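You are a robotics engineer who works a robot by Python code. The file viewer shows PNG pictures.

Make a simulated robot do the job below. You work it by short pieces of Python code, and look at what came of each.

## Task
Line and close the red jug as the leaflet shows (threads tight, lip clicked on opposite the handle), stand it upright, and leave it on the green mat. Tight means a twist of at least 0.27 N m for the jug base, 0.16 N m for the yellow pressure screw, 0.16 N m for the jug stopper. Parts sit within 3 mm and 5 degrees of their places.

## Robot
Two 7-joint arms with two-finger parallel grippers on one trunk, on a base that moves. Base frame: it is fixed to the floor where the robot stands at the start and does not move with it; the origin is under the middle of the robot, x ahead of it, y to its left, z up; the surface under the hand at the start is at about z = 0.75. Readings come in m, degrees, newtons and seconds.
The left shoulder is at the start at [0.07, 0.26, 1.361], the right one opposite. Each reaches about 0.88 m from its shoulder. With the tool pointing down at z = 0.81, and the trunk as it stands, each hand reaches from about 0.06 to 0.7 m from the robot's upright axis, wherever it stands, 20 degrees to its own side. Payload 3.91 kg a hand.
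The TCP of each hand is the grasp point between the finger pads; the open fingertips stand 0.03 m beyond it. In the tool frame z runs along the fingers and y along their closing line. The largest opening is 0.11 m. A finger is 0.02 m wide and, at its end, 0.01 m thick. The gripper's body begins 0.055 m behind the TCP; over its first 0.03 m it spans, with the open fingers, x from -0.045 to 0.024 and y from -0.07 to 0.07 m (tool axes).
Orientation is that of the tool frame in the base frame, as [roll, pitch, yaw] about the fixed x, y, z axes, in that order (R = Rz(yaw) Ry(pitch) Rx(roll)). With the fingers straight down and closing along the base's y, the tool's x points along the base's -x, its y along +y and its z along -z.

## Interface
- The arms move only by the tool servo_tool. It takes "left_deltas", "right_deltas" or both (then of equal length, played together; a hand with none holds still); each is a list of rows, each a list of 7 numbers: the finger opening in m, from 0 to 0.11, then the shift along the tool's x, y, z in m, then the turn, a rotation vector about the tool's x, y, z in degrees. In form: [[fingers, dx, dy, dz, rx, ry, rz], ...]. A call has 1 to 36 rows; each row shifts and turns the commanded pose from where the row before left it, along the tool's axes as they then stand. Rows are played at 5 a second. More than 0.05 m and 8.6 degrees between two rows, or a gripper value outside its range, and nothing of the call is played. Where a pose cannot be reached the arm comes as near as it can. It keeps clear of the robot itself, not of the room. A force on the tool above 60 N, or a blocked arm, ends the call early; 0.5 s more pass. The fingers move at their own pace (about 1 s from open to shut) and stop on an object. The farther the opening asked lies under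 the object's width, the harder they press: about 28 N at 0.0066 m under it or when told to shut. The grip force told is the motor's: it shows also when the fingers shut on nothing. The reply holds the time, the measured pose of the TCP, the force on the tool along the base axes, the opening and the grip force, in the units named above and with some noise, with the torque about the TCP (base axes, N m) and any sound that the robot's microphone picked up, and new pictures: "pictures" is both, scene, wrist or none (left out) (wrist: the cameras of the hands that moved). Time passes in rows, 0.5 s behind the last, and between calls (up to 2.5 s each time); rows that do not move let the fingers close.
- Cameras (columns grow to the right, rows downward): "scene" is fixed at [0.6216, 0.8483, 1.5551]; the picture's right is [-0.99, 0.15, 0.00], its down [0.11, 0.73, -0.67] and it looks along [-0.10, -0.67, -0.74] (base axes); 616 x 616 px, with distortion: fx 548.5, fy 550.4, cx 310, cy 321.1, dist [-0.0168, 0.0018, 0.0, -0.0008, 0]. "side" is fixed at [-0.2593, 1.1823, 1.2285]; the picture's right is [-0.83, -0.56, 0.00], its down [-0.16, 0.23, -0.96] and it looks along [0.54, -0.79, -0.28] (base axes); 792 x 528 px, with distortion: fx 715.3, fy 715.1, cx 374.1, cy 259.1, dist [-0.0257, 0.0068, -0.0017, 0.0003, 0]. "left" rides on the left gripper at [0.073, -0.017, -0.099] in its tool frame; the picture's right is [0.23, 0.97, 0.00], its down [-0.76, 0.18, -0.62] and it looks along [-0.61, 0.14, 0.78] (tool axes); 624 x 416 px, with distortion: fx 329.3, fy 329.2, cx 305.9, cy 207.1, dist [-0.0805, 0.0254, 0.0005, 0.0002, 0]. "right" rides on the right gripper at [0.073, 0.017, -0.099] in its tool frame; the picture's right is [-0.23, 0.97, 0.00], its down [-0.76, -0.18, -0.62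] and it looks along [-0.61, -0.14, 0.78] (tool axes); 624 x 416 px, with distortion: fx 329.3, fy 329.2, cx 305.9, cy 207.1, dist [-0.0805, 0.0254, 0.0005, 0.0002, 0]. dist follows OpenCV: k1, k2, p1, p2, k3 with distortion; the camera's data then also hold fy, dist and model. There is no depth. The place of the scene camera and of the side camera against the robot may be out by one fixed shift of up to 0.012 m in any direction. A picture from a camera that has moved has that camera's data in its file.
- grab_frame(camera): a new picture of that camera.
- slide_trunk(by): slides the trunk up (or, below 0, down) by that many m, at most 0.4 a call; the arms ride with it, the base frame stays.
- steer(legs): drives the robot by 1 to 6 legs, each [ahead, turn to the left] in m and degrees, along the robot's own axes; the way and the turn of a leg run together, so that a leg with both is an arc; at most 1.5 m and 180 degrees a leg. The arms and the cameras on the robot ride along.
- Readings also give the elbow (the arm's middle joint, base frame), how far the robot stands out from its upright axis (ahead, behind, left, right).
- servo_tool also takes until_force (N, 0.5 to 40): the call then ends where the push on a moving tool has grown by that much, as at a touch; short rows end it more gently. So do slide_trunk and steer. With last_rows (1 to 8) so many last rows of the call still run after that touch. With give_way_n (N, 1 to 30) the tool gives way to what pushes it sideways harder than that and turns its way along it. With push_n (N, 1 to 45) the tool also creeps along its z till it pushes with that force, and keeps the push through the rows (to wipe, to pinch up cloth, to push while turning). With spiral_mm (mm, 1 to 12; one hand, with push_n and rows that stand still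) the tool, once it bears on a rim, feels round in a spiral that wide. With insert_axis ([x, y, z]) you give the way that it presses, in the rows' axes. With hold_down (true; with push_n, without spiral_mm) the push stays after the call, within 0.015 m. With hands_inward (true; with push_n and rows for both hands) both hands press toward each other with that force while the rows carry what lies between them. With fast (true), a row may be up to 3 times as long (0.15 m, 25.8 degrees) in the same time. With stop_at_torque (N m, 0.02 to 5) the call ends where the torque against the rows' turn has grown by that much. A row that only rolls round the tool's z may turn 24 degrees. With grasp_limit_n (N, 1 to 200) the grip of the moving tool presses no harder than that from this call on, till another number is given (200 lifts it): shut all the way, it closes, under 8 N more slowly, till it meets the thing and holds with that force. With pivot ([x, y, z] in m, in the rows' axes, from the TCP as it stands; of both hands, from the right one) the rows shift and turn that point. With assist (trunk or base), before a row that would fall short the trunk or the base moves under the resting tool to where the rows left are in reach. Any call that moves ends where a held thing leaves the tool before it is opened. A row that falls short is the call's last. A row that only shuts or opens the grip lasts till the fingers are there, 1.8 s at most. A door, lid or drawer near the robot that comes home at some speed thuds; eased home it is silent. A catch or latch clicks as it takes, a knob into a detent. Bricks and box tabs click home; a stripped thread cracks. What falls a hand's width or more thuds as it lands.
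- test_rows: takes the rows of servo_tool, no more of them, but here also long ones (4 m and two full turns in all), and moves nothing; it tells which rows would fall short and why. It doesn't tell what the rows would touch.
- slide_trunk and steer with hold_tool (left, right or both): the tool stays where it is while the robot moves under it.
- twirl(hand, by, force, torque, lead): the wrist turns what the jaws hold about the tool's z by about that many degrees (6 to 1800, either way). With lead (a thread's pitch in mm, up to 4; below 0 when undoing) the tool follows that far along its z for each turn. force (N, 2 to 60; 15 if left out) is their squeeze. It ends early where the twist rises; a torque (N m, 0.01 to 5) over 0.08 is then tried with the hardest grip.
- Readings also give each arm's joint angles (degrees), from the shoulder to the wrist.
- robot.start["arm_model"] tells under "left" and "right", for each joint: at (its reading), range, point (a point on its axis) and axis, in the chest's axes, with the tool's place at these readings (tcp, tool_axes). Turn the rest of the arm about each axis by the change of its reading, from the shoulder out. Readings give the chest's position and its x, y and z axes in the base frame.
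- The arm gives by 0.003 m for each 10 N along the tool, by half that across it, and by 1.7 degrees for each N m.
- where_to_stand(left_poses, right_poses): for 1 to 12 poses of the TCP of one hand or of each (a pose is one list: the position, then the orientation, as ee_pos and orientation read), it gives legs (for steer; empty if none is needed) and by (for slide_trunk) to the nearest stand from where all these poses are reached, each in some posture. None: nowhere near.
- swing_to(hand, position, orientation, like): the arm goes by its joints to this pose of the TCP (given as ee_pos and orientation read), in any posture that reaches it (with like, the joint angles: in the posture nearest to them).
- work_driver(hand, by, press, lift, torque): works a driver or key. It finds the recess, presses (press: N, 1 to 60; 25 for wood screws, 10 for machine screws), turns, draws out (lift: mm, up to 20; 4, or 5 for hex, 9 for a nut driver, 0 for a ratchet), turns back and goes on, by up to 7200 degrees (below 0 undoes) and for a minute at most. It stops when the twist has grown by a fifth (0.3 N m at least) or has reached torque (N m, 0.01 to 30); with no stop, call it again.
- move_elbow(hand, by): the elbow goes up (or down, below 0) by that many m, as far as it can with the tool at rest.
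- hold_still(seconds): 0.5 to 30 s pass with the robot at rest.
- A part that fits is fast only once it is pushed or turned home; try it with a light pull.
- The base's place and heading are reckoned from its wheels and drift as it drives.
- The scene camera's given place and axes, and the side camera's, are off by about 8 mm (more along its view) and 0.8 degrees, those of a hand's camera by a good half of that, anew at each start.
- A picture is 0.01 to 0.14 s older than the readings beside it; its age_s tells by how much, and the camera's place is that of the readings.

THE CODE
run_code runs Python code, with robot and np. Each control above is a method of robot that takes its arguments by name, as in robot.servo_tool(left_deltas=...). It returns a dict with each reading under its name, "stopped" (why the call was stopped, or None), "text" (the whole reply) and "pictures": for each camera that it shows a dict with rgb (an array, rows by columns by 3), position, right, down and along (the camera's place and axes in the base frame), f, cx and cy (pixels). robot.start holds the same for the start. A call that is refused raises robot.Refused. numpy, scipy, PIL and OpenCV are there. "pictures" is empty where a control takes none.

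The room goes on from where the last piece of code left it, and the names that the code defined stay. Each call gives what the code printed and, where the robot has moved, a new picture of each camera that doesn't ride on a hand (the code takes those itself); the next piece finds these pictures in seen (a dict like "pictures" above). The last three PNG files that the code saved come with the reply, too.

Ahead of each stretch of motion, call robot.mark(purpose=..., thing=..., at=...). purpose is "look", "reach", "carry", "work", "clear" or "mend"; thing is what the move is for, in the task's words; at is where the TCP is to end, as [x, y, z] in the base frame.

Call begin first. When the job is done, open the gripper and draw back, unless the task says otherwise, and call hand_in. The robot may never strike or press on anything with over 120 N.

Request:
begin()

```text
The code runs in /workdir/runs/start0.
time: 0.0
left_ee_pos: [0.4532, 0.4035, 1.0337]
left_orientation: [179.9, 0.0, -179.9]
left_force: [-0.9, -0.2, -0.2]
left_moment: [-0.03, 0.01, 0.0]
left_width: 0.1099
left_finger_force: 0.0
left_joint angles: [-60.6, 137.7, 22.7, 112.8, -40.0, 4.1, 149.3]
left_elbow: [0.3356, 0.5054, 1.4759]
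right_ee_pos: [0.4574, -0.0021, 1.0074]
right_orientation: [179.9, 0.0, -179.9]
right_force: [0.5, 0.3, -1.4]
right_moment: [-0.01, 0.0, 0.01]
right_width: 0.1101
right_finger_force: 0.0
right_joint angles: [94.5, -3.0, -115.9, 95.1, -63.6, 2.3, -172.5]
right_elbow: [0.4448, -0.2106, 1.3745]
trunk travel left (down, up): [-0.871, 0.069]
robot x, y, heading: [0.0008, 0.0029, 0.2]
stands out: [0.506, 0.284, 0.589, 0.323]
chest position: [0.0008, 0.0012, 1.3592]
chest axes: [[1.0, 0.0, -0.0002], [0.0, 1.0, -0.0002], [0.0002, 0.0002, 1.0]]
at 0 s; pictures: scene, side
```

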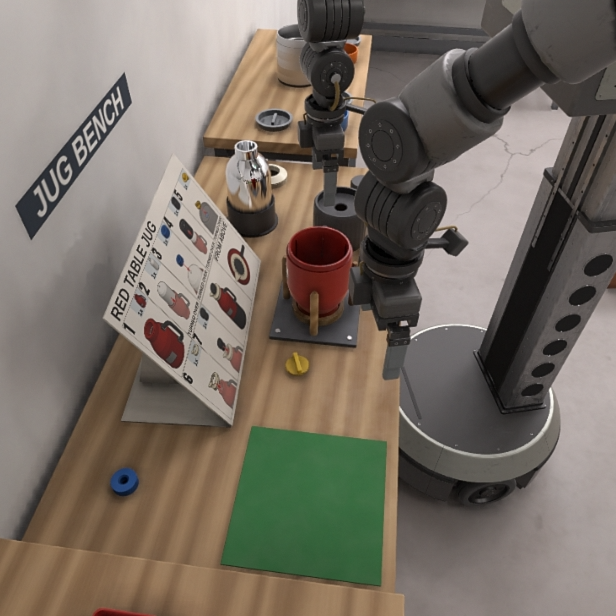

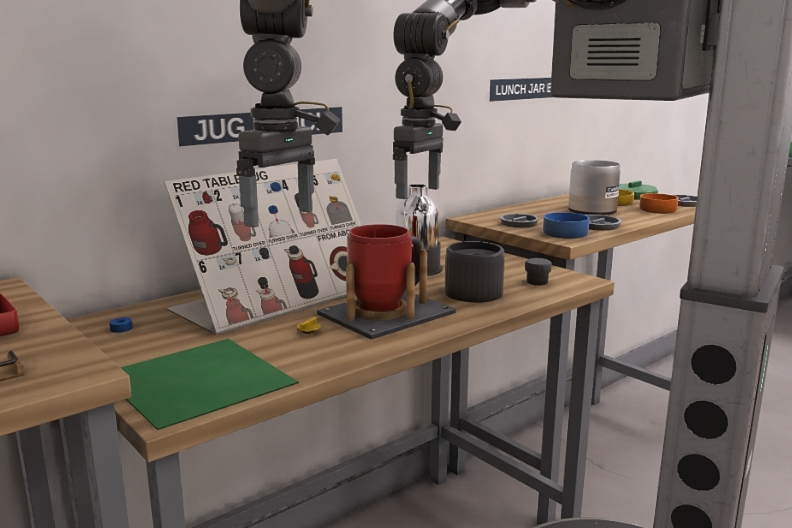

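```python
from PIL import Image
import cv2, json
print(robot.start.keys())
for k,v in robot.start.items():
    if k not in ('pictures','text'): print(k, v)
P={}
for c in ['scene','side','left','right']:
    r=robot.grab_frame(camera=c)
    print(c, r['text'])
    P[c]=r['pictures'][c]
    print({k:(v if k!='rgb' else v.shape) for k,v in P[c].items()})
Image.fromarray(P['left']['rgb']).resize((1248,832),Image.LANCZOS).save('left0.png')
Image.fromarray(P['right']['rgb']).resize((1248,832),Image.LANCZOS).save('right0.png')
Image.fromarray(P['side']['rgb'][140:350,150:400]).resize((1250,1050),Image.LANCZOS).save('side_leaf.png')
```

```text
dict_keys(['stopped', 'text', 'time', 'left_ee_pos', 'left_orientation', 'left_force', 'left_moment', 'left_width', 'left_finger_force', 'left_joint angles', 'left_elbow', 'right_ee_pos', 'right_orientation', 'right_force', 'right_moment', 'right_width', 'right_finger_force', 'right_joint angles', 'right_elbow', 'trunk travel left (down, up)', 'robot x, y, heading', 'stands out', 'chest position', 'chest axes', 'pictures', 'arm_model'])
stopped None
time 0.0
left_ee_pos [0.4532, 0.4035, 1.0337]
left_orientation [179.9, 0.0, -179.9]
left_force [-0.9, -0.2, -0.2]
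left_moment [-0.03, 0.01, 0.0]
left_width 0.1099
left_finger_force 0.0
left_joint angles [-60.6, 137.7, 22.7, 112.8, -40.0, 4.1, 149.3]
left_elbow [0.3356, 0.5054, 1.4759]
right_ee_pos [0.4574, -0.0021, 1.0074]
right_orientation [179.9, 0.0, -179.9]
right_force [0.5, 0.3, -1.4]
right_moment [-0.01, 0.0, 0.01]
right_width 0.1101
right_finger_force 0.0
right_joint angles [94.5, -3.0, -115.9, 95.1, -63.6, 2.3, -172.5]
right_elbow [0.4448, -0.2106, 1.3745]
trunk travel left (down, up) [-0.871, 0.069]
robot x, y, heading [0.0008, 0.0029, 0.2]
stands out [0.506, 0.284, 0.589, 0.323]
chest position [0.0008, 0.0012, 1.3592]
chest axes [[1.0, 0.0, -0.0002], [0.0, 1.0, -0.0002], [0.0002, 0.0002, 1.0]]
arm_model {'left': {'at': [-60.64, 137.68, 22.71, 112.83, -39.98, 4.09, 149.26], 'range': [[-66.0, 170.0], [-23.0, 147.0], [-147.0, 147.0], [2.0, 144.0], [-84.0, 84.0], [-115.0, 115.0], [-172.0, 172.0]], 'point': [[0.0697, 0.1875, 0.0001], [0.0697, 0.2599, 0.0001], [0.1429, 0.3363, 0.0413], [0.3346, 0.5058, 0.1164], [0.4484, 0.3999, -0.0587], [0.4532, 0.4028, -0.136], [0.4532, 0.4028, -0.191]], 'axis': [[0.0, -1.0, -0.0002], [0.4904, 0.0002, -0.8715], [-0.6444, -0.6731, -0.3628], [-0.3519, 0.6822, -0.6409], [-0.8574, -0.5097, -0.0718], [-0.511, 0.8596, 0.0], [-0.0003, -0.0003, 1.0]], 'slides': [False, False, False, False, False, False, False], 'tcp': [0.4533, 0.4028, -0.326], 'tool_axes': [[-1.0, 0.0001, -0.0003], [0.0001, 1.0, 0.0003], [0.0003, 0.0003, -1.0]]}, 'right': {'at': [94.5, -2.99, -115.86, 95.06, -63.63, 2.25, -172.46], 'range': [[-66.0, 170.0], [-23.0, 147.0], [-147.0, 147.0], [2.0, 144.0], [-84.0, 84.0], [-115.0, 115.0], [-172.0, 172.0]], 'point': [[0.0697, -0.1881, 0.0], [0.0697, -0.2604, 0.0], [0.1828, -0.2545, 0.0089], [0.4461, -0.2128, 0.0161], [0.4535, -0.002, -0.0856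], [0.4565, -0.0016, -0.163], [0.4565, -0.0016, -0.218]], 'axis': [[0.0, -1.0, -0.0002], [0.0786, 0.0002, -0.9969], [0.9955, 0.0522, 0.0785], [-0.0934, 0.4354, 0.8954], [0.9906, 0.1313, 0.0395], [-0.1314, 0.9913, 0.0002], [0.0002, 0.0003, -1.0]], 'slides': [False, False, False, False, False, False, False], 'tcp': [0.4566, -0.0016, -0.353], 'tool_axes': [[-1.0, -0.0001, -0.0002], [-0.0001, 1.0, 0.0003], [0.0002, 0.0003, -1.0]]}}
scene taken
{'position': array([0.6216, 0.8483, 1.5551]), 'right': array([-0.9883,  0.1523,  0.    ]), 'down': array([ 0.1126,  0.7306, -0.6734]), 'along': array([-0.1026, -0.6656, -0.7392]), 'f': 548.5, 'cx': 310.0, 'cy': 321.1, 'fy': 550.4, 'dist': array([-0.0168,  0.0018,  0.    , -0.0008,  0.    ]), 'model': 'radial', 'age_s': 0.087, 'rgb': (616, 616, 3)}
side taken
{'position': array([-0.2593,  1.1823,  1.2285]), 'right': array([-0.8252, -0.5648,  0.    ]), 'down': array([-0.1558,  0.2276, -0.9612]), 'along': array([ 0.5429, -0.7932, -0.2758]), 'f': 715.3, 'cx': 374.1, 'cy': 259.1, 'fy': 715.1, 'dist': array([-0.0257,  0.0068, -0.0017,  0.0003,  0.    ]), 'model': 'radial', 'age_s': 0.049, 'rgb': (528, 792, 3)}
left taken
{'position': array([0.3796, 0.3863, 1.1333]), 'right': array([-2.277e-01,  9.738e-01,  6.000e-04]), 'down': array([0.762 , 0.1778, 0.6228]), 'along': array([ 0.6063,  0.1422, -0.7824]), 'f': 329.3, 'cx': 305.9, 'cy': 207.1, 'fy': 329.2, 'dist': array([-0.0805,  0.0254,  0.0005,  0.0002,  0.    ]), 'model': 'radial', 'age_s': 0.042, 'rgb': (416, 624, 3)}
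right taken
{'position': array([0.3832, 0.0164, 1.1065]), 'right': array([2.280e-01, 9.737e-01, 2.000e-04]), 'down': array([ 0.7623, -0.1786,  0.6221]), 'along': array([ 0.6058, -0.1416, -0.783 ]), 'f': 329.3, 'cx': 305.9, 'cy': 207.1, 'fy': 329.2, 'dist': array([-0.0805,  0.0254,  0.0005,  0.0002,  0.    ]), 'model': 'radial', 'age_s': 0.028, 'rgb': (416, 624, 3)}
at 0 s; pictures: left0.png, right0.png, side_leaf.png
```

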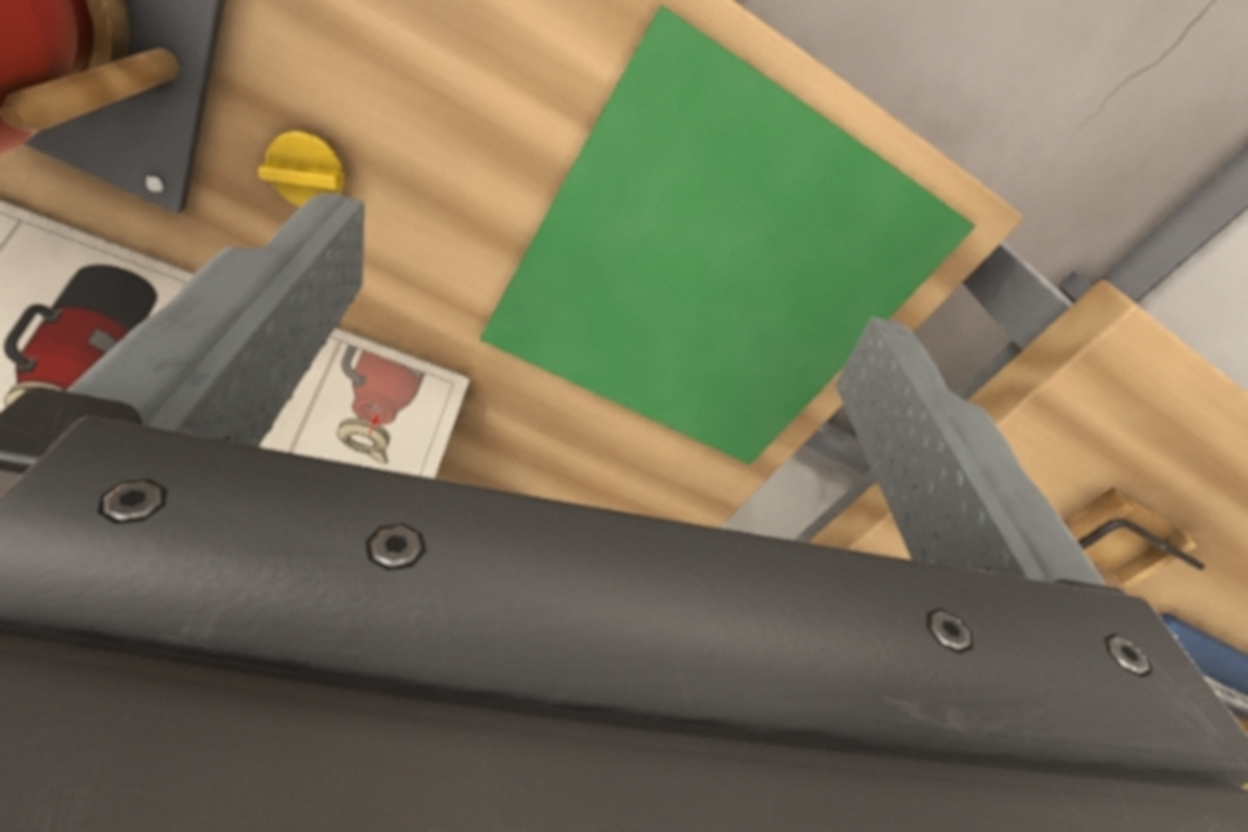

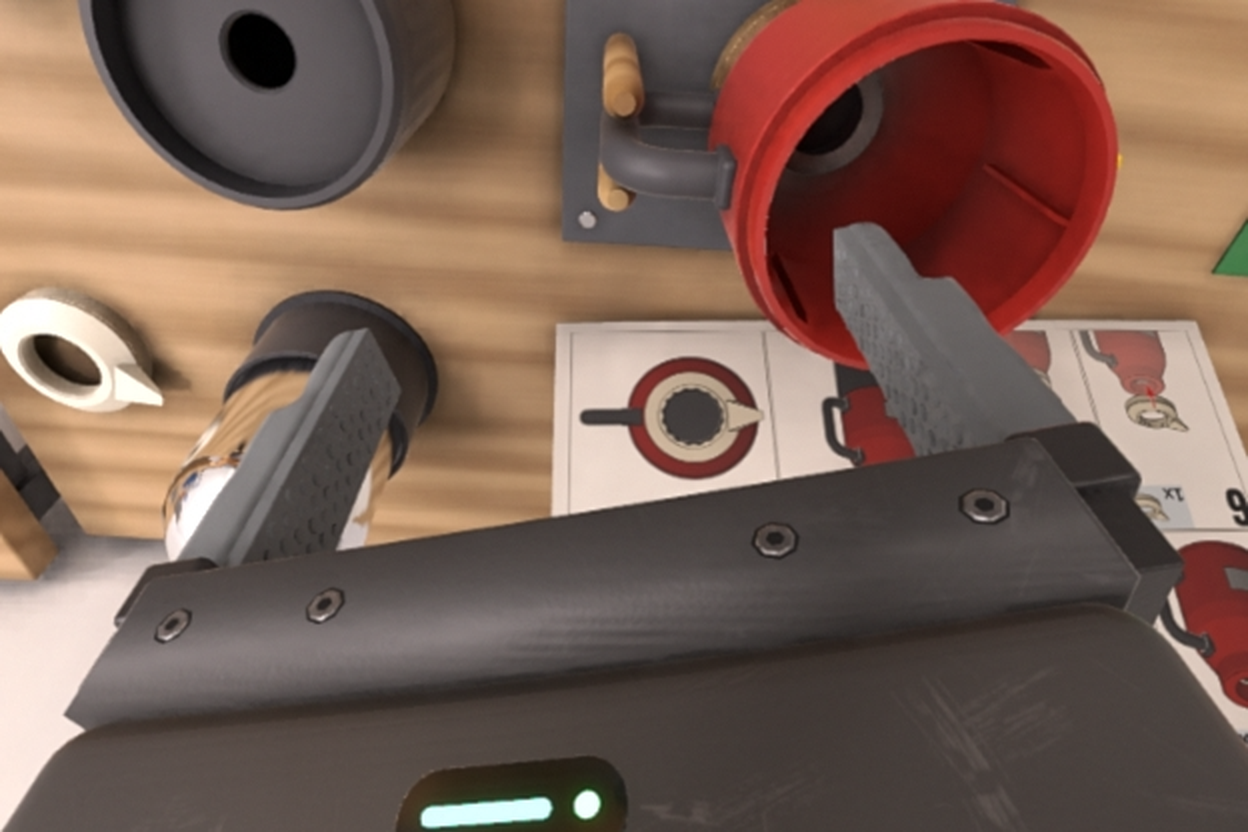

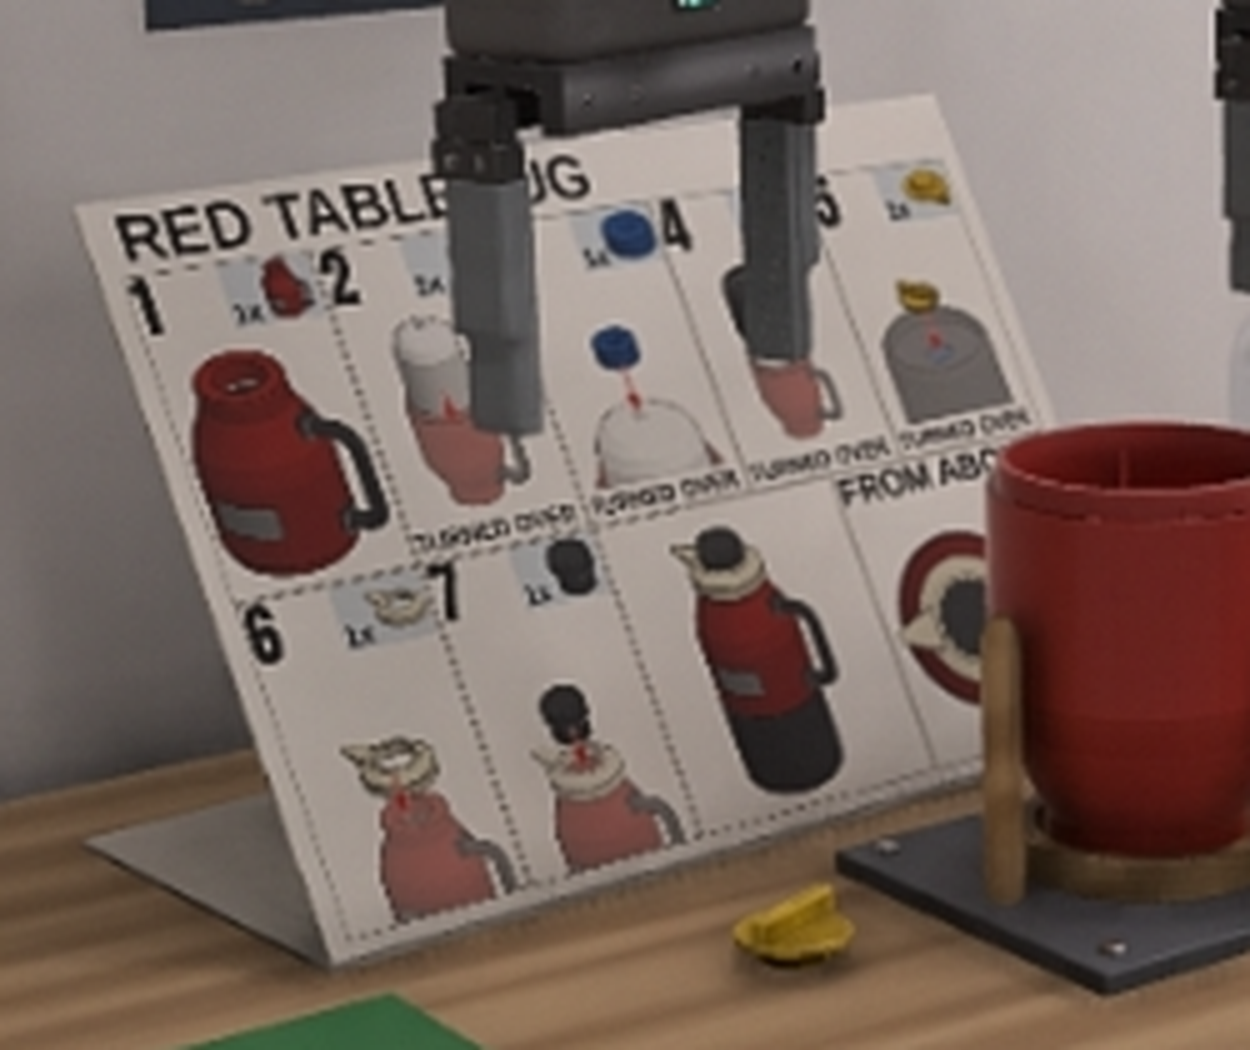

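```python
from scipy.spatial.transform import Rotation as Rot
from scipy.optimize import least_squares
np.set_printoptions(precision=4,suppress=True,linewidth=150)
def grab(c,n=1):
    ps=[robot.grab_frame(camera=c)['pictures'][c] for i in range(n)]
    p=dict(ps[-1]); p['rgb']=np.mean([q['rgb'].astype(float) for q in ps],0).round().astype(np.uint8)
    for k in ['position','right','down','along']:
        p[k]=np.mean([q[k] for q in ps],0)
    return p
def K(p): return np.array([[p['f'],0,p['cx']],[0,p['fy'],p['cy']],[0,0,1.]])
def RC(p):
    M=np.array([p['right'],p['down'],p['along']]); u,s,vt=np.linalg.svd(M); return u@vt
def ray(p,uv):
    x=cv2.undistortPoints(np.array([[uv]],float),K(p),np.array(p['dist']))[0,0]
    d=RC(p).T@np.array([x[0],x[1],1.]); return d/np.linalg.norm(d)
def atz(p,uv,z):
    d=ray(p,uv); o=p['position']; return o+d*(z-o[2])/d[2]
def proj(p,X):
    X=np.atleast_2d(np.array(X,float)); Xc=(X-p['position'])@RC(p).T
    uv,_=cv2.projectPoints(Xc,np.zeros(3),np.zeros(3),K(p),np.array(p['dist'])); return uv[:,0]
def tri(obs):
    A=np.zeros((3,3));b=np.zeros(3)
    for p,uv in obs:
        d=ray(p,uv);M=np.eye(3)-np.outer(d,d);A+=M;b+=M@p['position']
    X=np.linalg.solve(A,b)
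    return X,[float(np.linalg.norm(np.cross(X-p['position'],ray(p,uv)))) for p,uv in obs]
def crop(p,x0,y0,x1,y1,s,name,curves=(),gamma=1.0,grid=True,step=10):
    im=p['rgb'][y0:y1,x0:x1]
    im=(255*(im/255.)**gamma).astype(np.uint8)
    im=cv2.resize(im,None,fx=s,fy=s,interpolation=cv2.INTER_CUBIC).copy()
    if grid:
        for x in range((x0//step+1)*step,x1,step):
            X=int((x-x0+.5)*s); cv2.line(im,(X,0),(X,8),(0,255,255),1); 
            if x%(2*step)==0: cv2.putText(im,str(x),(X-12,20),0,0.4,(0,255,255),1)
        for y in range((y0//step+1)*step,y1,step):
            Y=int((y-y0+.5)*s); cv2.line(im,(0,Y),(8,Y),(0,255,255),1)
            if y%(2*step)==0: cv2.putText(im,str(y),(10,Y+4),0,0.4,(0,255,255),1)
    for c in curves:
        uv=proj(p,c)
        for u,v in uv:
            if abs(u)<5000 and abs(v)<5000: cv2.circle(im,(int((u-x0+.5)*s),int((v-y0+.5)*s)),1,(0,255,0),-1)
    if name: Image.fromarray(im).save(name)
    return im
def circ(c,r,n=60,ax=None):
    t=np.linspace(0,2*np.pi,n,endpoint=False)
    if ax is None: e1=np.array([1.,0,0]);e2=np.array([0,1.,0])
    else:
        ax=np.array(ax,float);ax/=np.linalg.norm(ax); e1=np.cross(ax,[.3,.5,.81]);e1/=np.linalg.norm(e1);e2=np.cross(ax,e1)
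    return np.array(c)+r*(np.outer(np.cos(t),e1)+np.outer(np.sin(t),e2))
P0={c:grab(c,8) for c in ['scene','side','left','right']}
crop(P0['scene'],210,120,390,390,5,'a.png',gamma=.8)
crop(P0['side'],290,170,570,350,5,'b.png',gamma=.7)
# leaflet rectified
src=np.float32([[104,318],[175,155],[261,261],[231,425]])
dst=np.float32([[0,0],[1400,0],[1400,1000],[0,1000]])
H=cv2.getPerspectiveTransform(src,dst)
Image.fromarray(cv2.warpPerspective(P0['scene']['rgb'],H,(1400,1000),flags=cv2.INTER_CUBIC)).save('c.png')
```

```text
at 0 s; pictures: a.png, b.png, c.png
```

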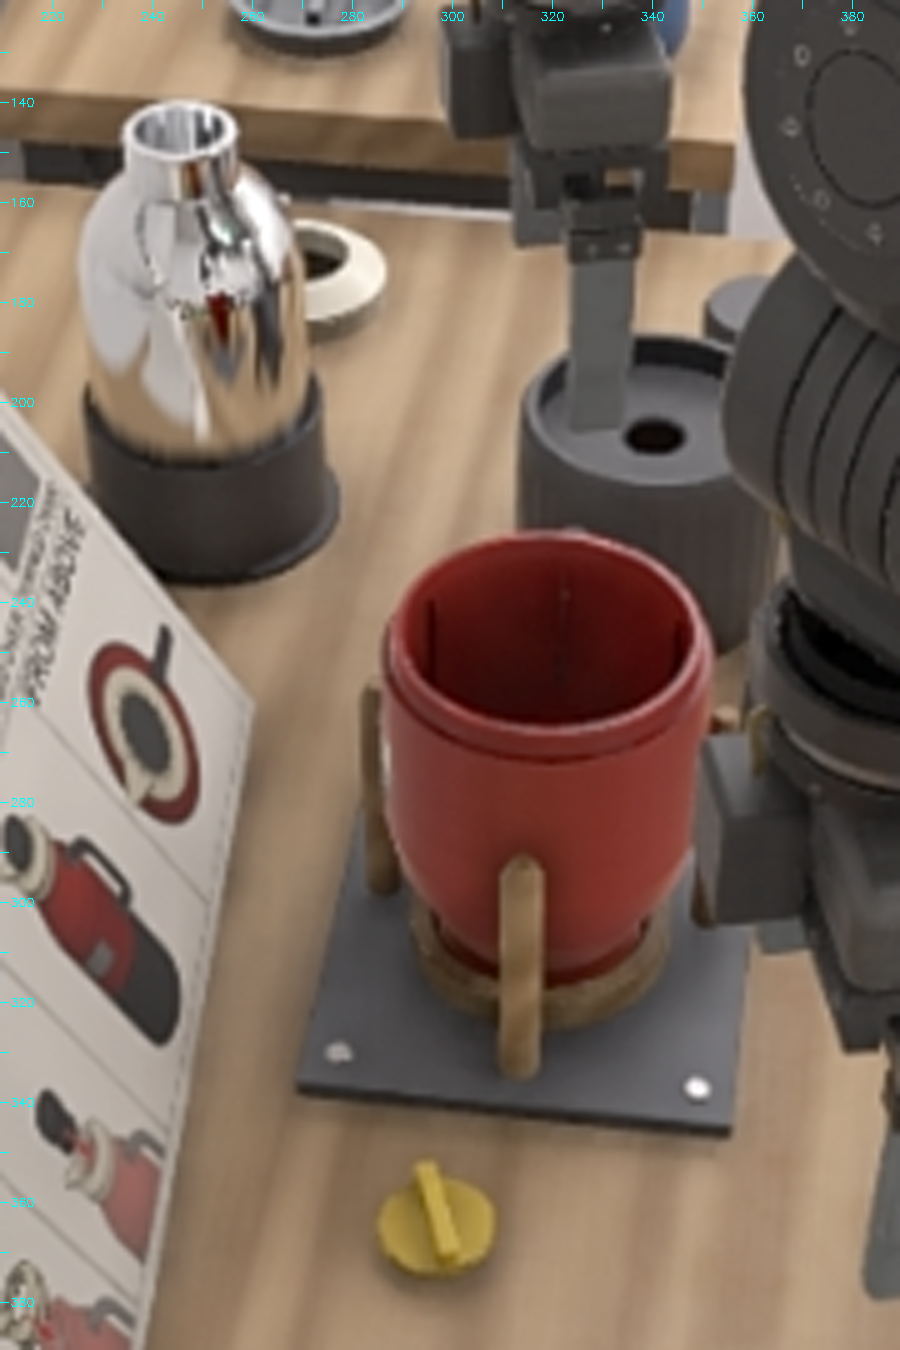

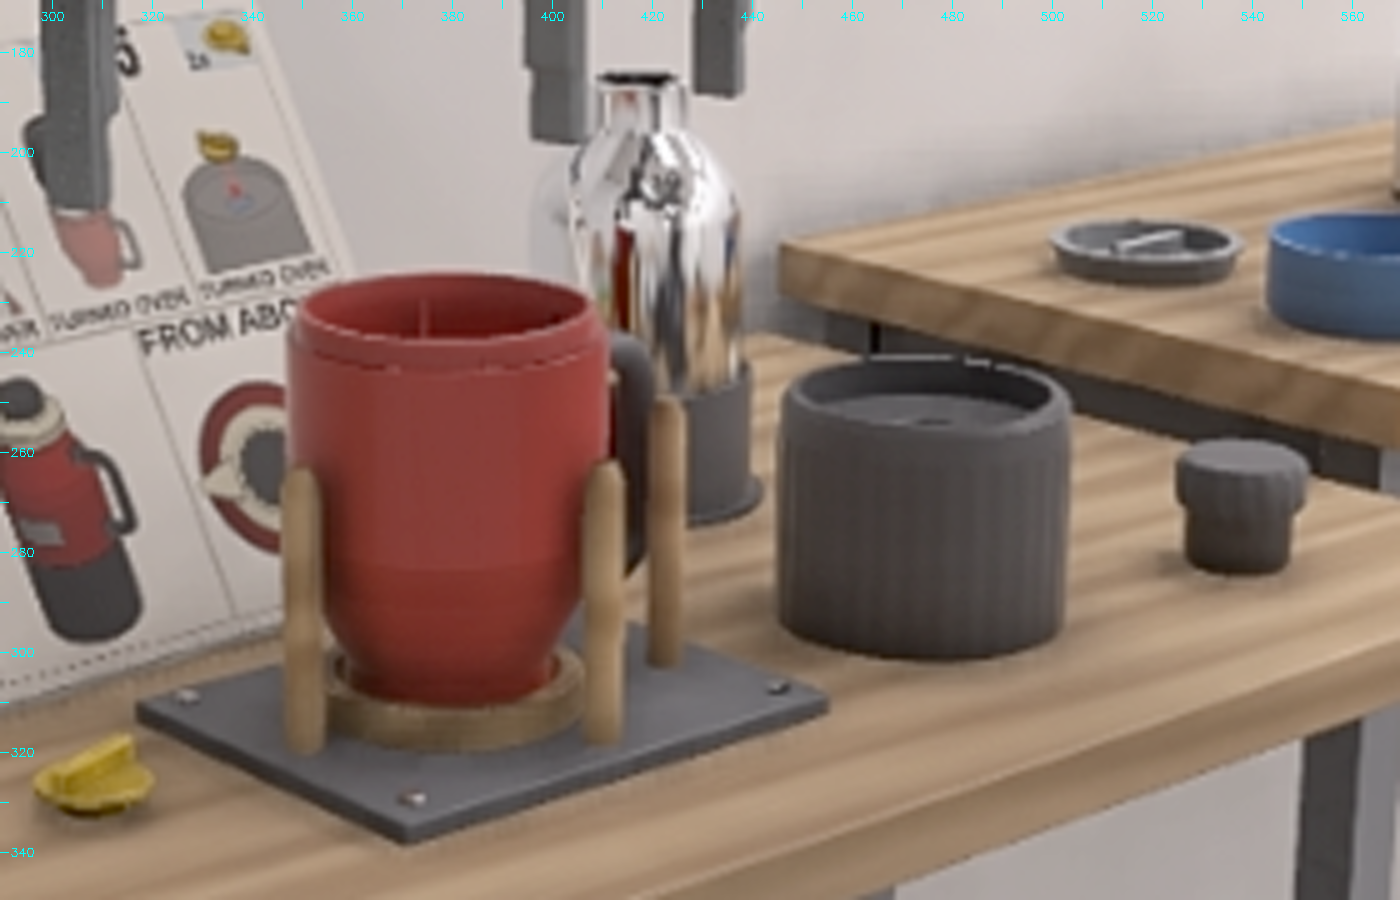

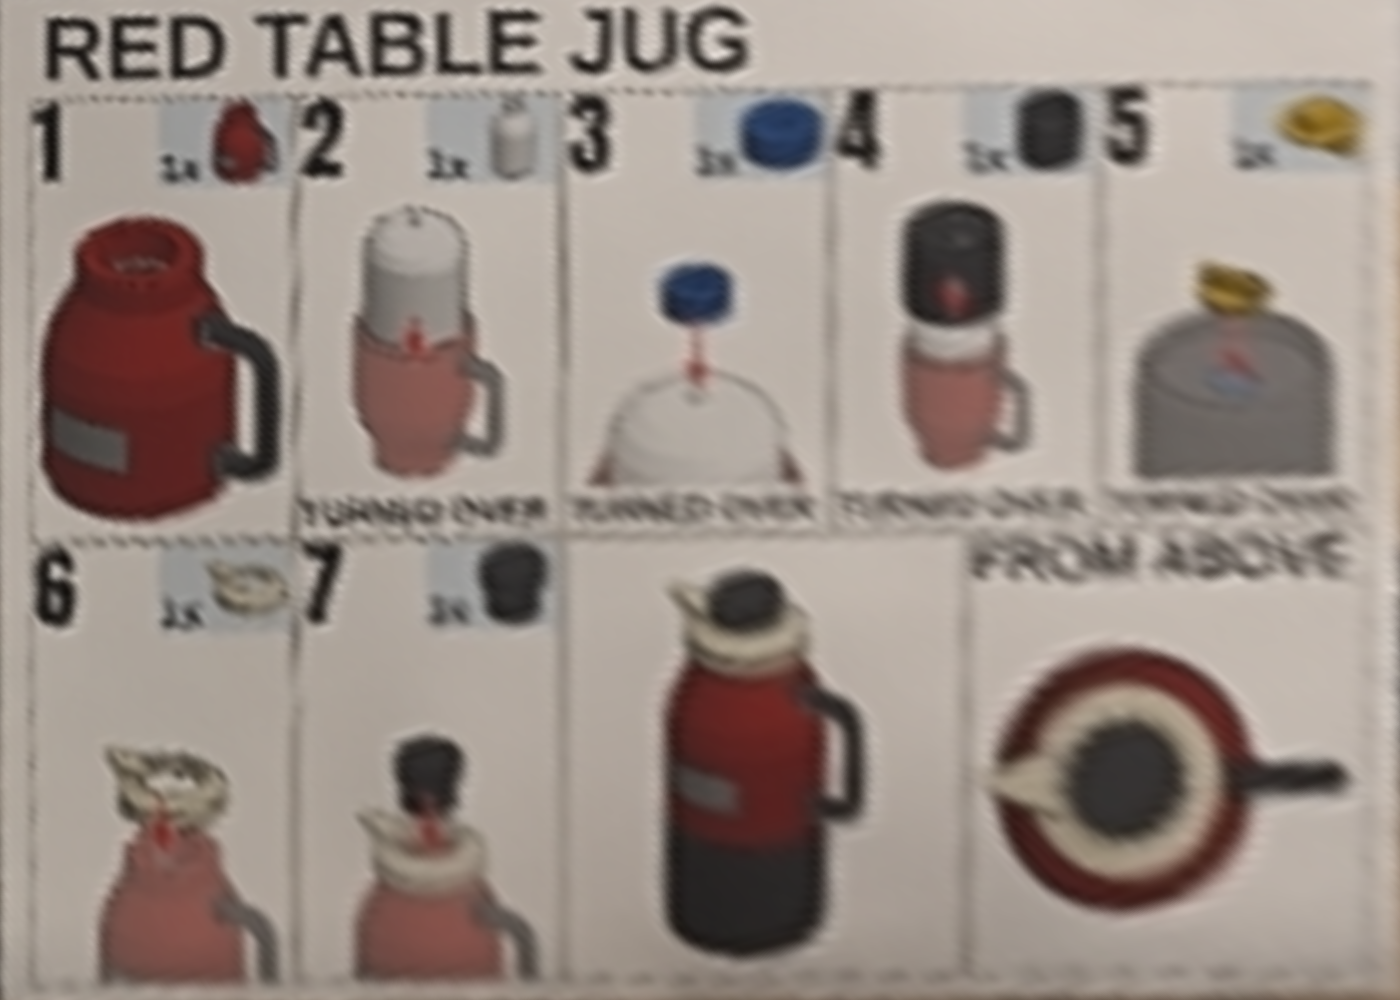

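```python
crop(P0['right'],0,0,320,300,4,'a.png',gamma=.8)
crop(P0['right'],270,0,624,270,4,'b.png',gamma=.6)
crop(P0['left'],0,0,300,260,4,'c.png',gamma=.8)
s,d,l,r=[P0[c] for c in ['scene','side','left','right']]
print('mat far-right(x+,y-)',tri([(s,(252,426)),(d,(229,339)),(l,(241,169))]))
print('mat near y-',tri([(s,(386,441)),(d,(298,382)),(l,(331,2))]))
print('mat near y+',tri([(s,(381,584)),(d,(157,428)),(l,(487,113))]))
print('mat far y+',tri([(s,(221,564)),(l,(375,231))]))
print('bolt x+y+',tri([(s,(277.3,329.7)),(d,(326.5,308.5)),(l,(77,91.5))]))
print('bolt x-y+',tri([(s,(349,337)),(d,(372,329))]))
print('liner top',tri([(s,(245.7,145.5)),(d,(417.5,185))]))
print('jug top',tri([(s,(319.5,246)),(d,(379,231))]))
print('base hole',tri([(s,(340.5,207)),(d,(475,255)),(r,(130,25))]))
print('yellow',tri([(s,(297,361)),(d,(308,321)),(l,(149,88))]))
print('blue',tri([(s,(123.5,479)),(d,(121,321))]))
print('stopper',tri([(s,(361,182)),(d,(538,260.5))]))
print('lip',tri([(s,(271,170)),(r,(32,179))]))
```

```text
mat far-right(x+,y-) (array([0.6393, 0.3445, 0.7375]), [0.007514853536020558, 0.007158246240777717, 0.008884510838782996])
mat near y- (array([0.4165, 0.4116, 0.7403]), [0.011432847606939031, 0.0049347517259487935, 0.010201672467145704])
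mat near y+ (array([0.481 , 0.6319, 0.7455]), [0.010133332294150617, 0.008040397977923709, 0.01001910181087433])
mat far y+ (array([0.7009, 0.5691, 0.754 ]), [0.005505562349486275, 0.0055055623494863525])
bolt x+y+ (array([0.5734, 0.1356, 0.7427]), [0.005419028739489184, 0.001997651455478246, 0.006480916236008982])
bolt x-y+ (array([0.4395, 0.1682, 0.7409]), [6.759975874602551e-05, 6.759975874609033e-05])
liner top (array([ 0.5942, -0.2435,  0.9323]), [0.0010940769499134316, 0.0010940769499137176])
jug top (array([0.4851, 0.0785, 0.9022]), [0.0003733829696635344, 0.0003733829696634832])
base hole (array([ 0.3936, -0.1383,  0.8185]), [0.007772561274899849, 0.0065951000275115195, 0.007281452773902888])
yellow (array([0.5457, 0.228 , 0.7525]), [0.006922882914813868, 0.0027585470199594964, 0.0074551799977905795])
blue (array([0.8542, 0.4065, 0.7418]), [0.00041509079281739416, 0.00041509079281737974])
stopper (array([ 0.3127, -0.3034,  0.7768]), [0.004674494855467502, 0.004674494855467593])
lip (array([ 0.5283, -0.3973,  0.76  ]), [0.007721449447620228, 0.007721449447620142])
at 0 s; pictures: a.png, b.png, c.png
```

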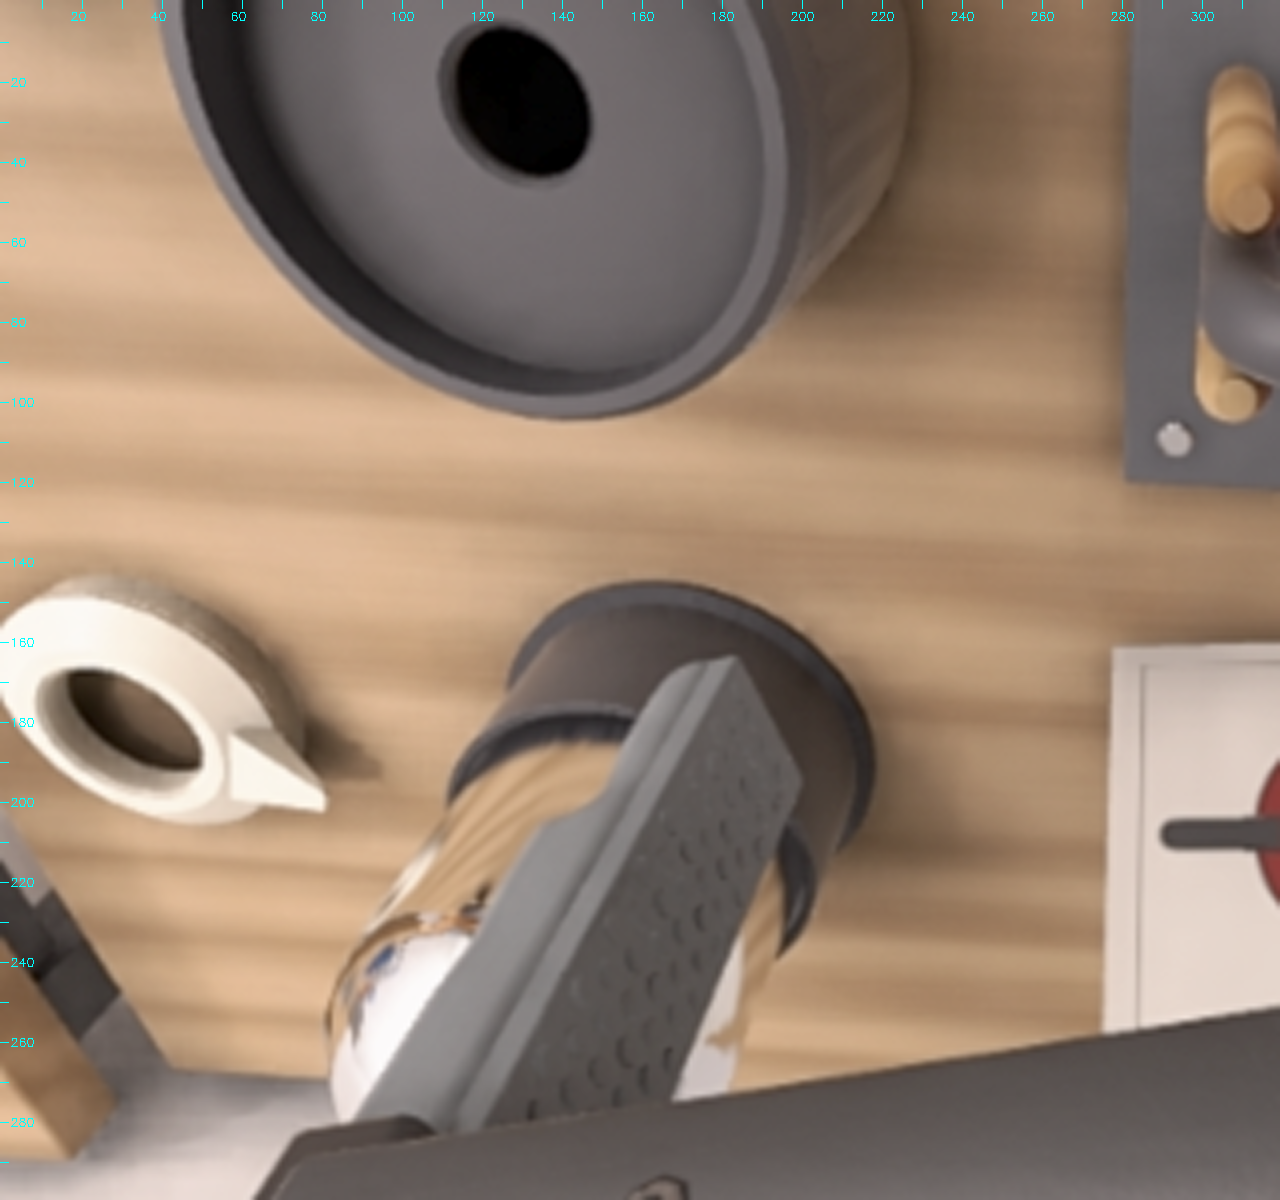

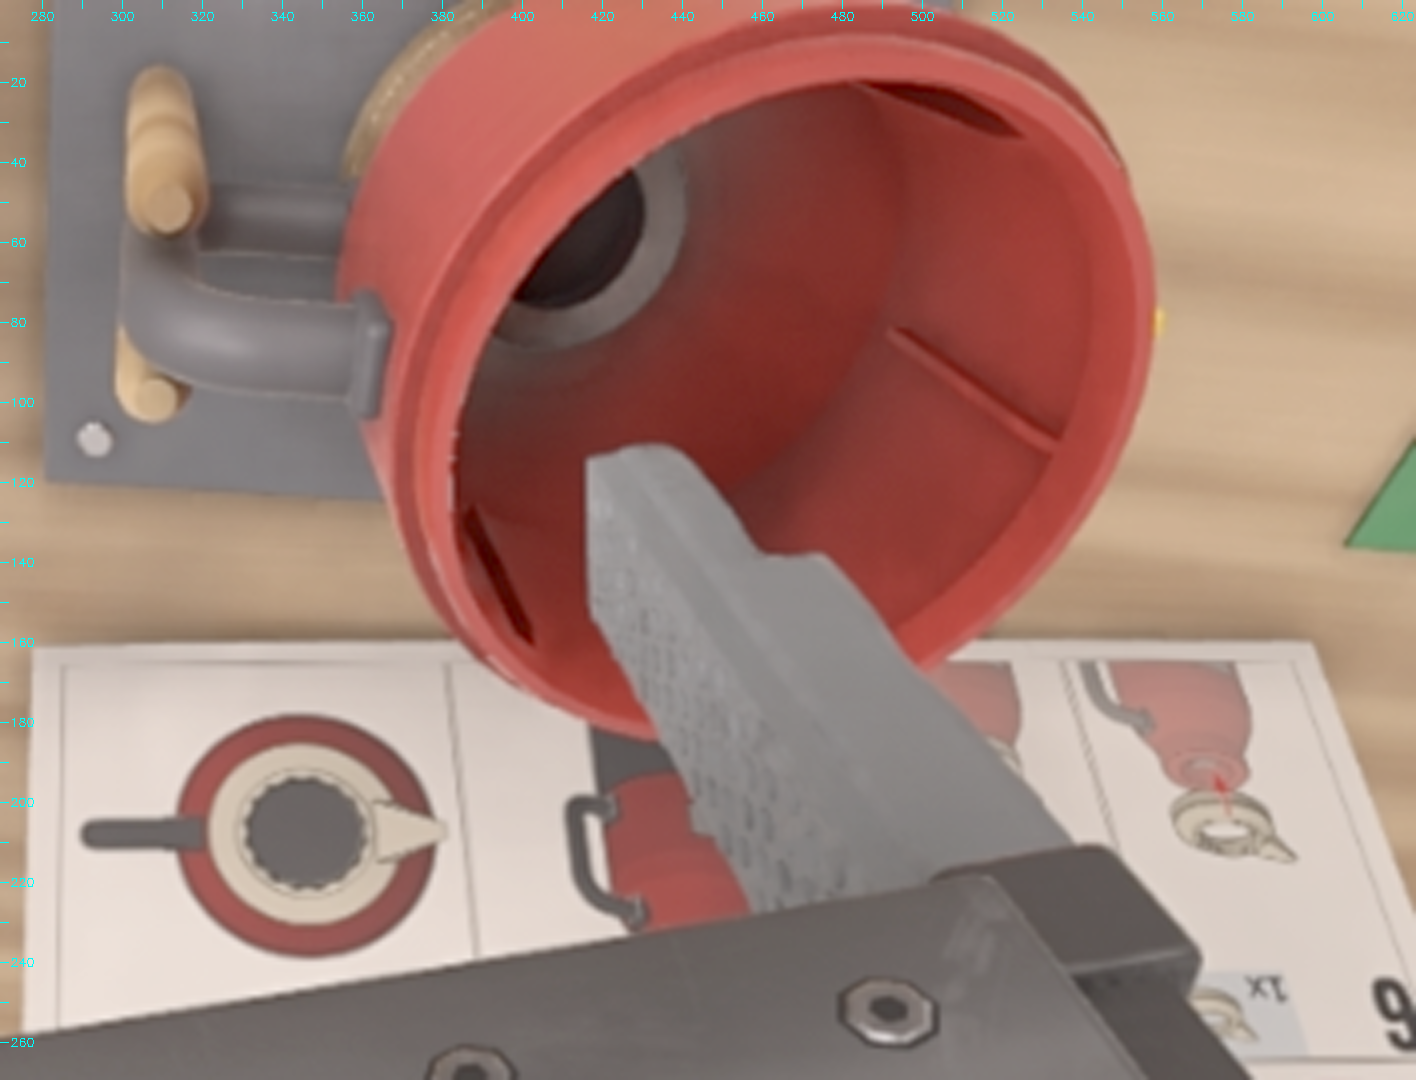

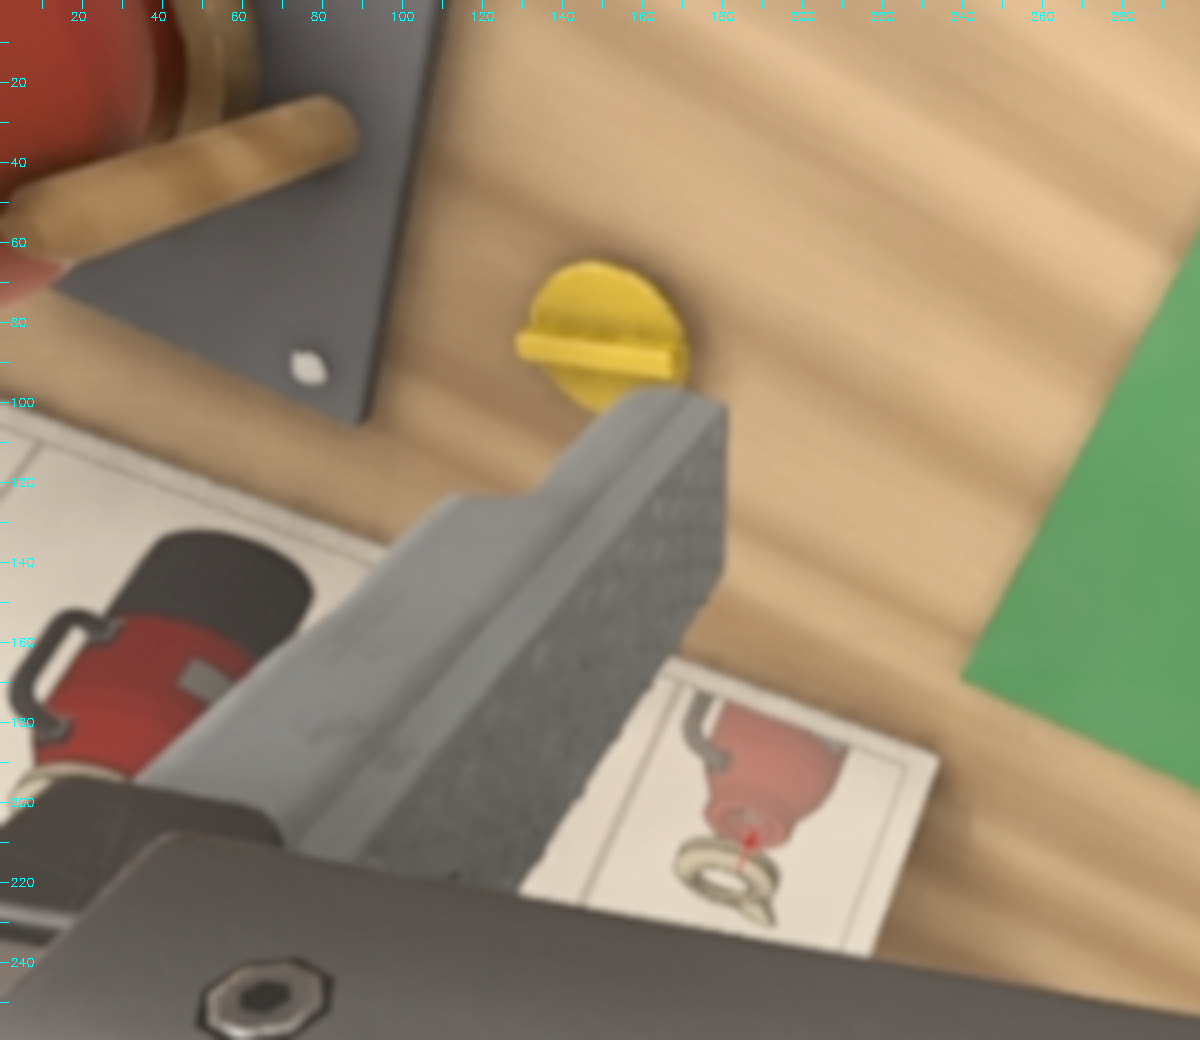

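```python
def montage(items,name,R=10,s=10,cols=6,gamma=.8):
    tiles=[]
    for lab,p,(u,v) in items:
        n=(2*R+1)*s
        M=np.array([[1/s,0,u-(n-1)/2/s],[0,1/s,v-(n-1)/2/s]])
        t=cv2.warpAffine(p['rgb'],M,(n,n),flags=cv2.INTER_CUBIC|cv2.WARP_INVERSE_MAP)
        t=(255*(t/255.)**gamma).astype(np.uint8).copy()
        c=n//2
        for k in range(-R,R+1):
            if k%2==0:
                cv2.circle(t,(c+k*s,c),1 if k else 2,(0,255,255) if k else (255,0,255),-1); cv2.circle(t,(c,c+k*s),1 if k else 2,(0,255,255) if k else (255,0,255),-1)
        cv2.putText(t,lab,(2,12),0,.42,(255,255,255),1);cv2.putText(t,'%.1f,%.1f'%(u,v),(2,n-4),0,.42,(255,255,255),1)
        tiles.append(cv2.copyMakeBorder(t,1,1,1,1,0))
    while len(tiles)%cols: tiles.append(np.zeros_like(tiles[0]))
    Image.fromarray(np.vstack([np.hstack(tiles[i:i+cols]) for i in range(0,len(tiles),cols)])).save(name)
OBS={
'matA':{'scene':(252,426),'side':(229,339),'left':(240,169),'right':(605.5,136)},
'matB':{'scene':(386,441),'side':(298,382),'left':(331,2)},
'matC':{'scene':(381,584),'side':(157,428),'left':(487,113)},
'matD':{'scene':(221,564),'left':(375,231)},
'bolt1':{'scene':(277.3,329.7),'side':(326.5,308.5),'left':(76.8,91.3)},
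'bolt2':{'scene':(349,337),'side':(372,329)},
'pl1':{'scene':(269,336),'side':(317,310),'left':(88.5,105.5)},
'pl2':{'scene':(356,344),'side':(370.5,335)},
'leafBL':{'scene':(231,425),'side':(216,332.5),'left':(234.5,189),'right':(597.5,160)},
'leafBR':{'scene':(260.5,261),'right':(277.8,161.3)},
'leafTL':{'scene':(103.5,318),'side':(164.5,180.5)},
'leafTR':{'scene':(175,155),'side':(336,158.5)},
'post1':{'scene':(314,291.5),'side':(349.8,263)},
'yel1':{'scene':(294.5,352),'side':(314.5,316.5),'left':(129,85.5)},
'yel2':{'scene':(299,369),'side':(301.5,323),'left':(167,90)},
'hole':{'scene':(340.5,206.8),'side':(475,255),'right':(128.5,25.5)},
'tabNL':{'side':(146,440),'left':(510,107)},
'tab2':{'scene':(404,594),'side':(129,374),'left':(552,140)},
'tab3a':{'scene':(203,137),'side':(446,218)},
'tab3b':{'scene':(356,149),'side':(572,249)},
'blue':{'scene':(123.5,479),'side':(121,321)},
'liner':{'scene':(245.7,145.5),'side':(417.5,185)},
}
it=[(k+' '+c,P0[c],uv) for k,o in OBS.items() for c,uv in o.items()]
montage(it[:30],'a.png');montage(it[30:],'b.png')
a=crop(P0['side'],230,110,330,235,6,None);b=crop(P0['side'],380,100,470,225,6,None)
c=crop(P0['scene'],350,290,450,390,6,None);d_=crop(P0['scene'],290,120,380,220,6,None)
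Image.fromarray(np.vstack([np.hstack([a,b]),np.hstack([c,d_])])).save('c.png')
```

```text
at 0 s; pictures: a.png, b.png, c.png
```

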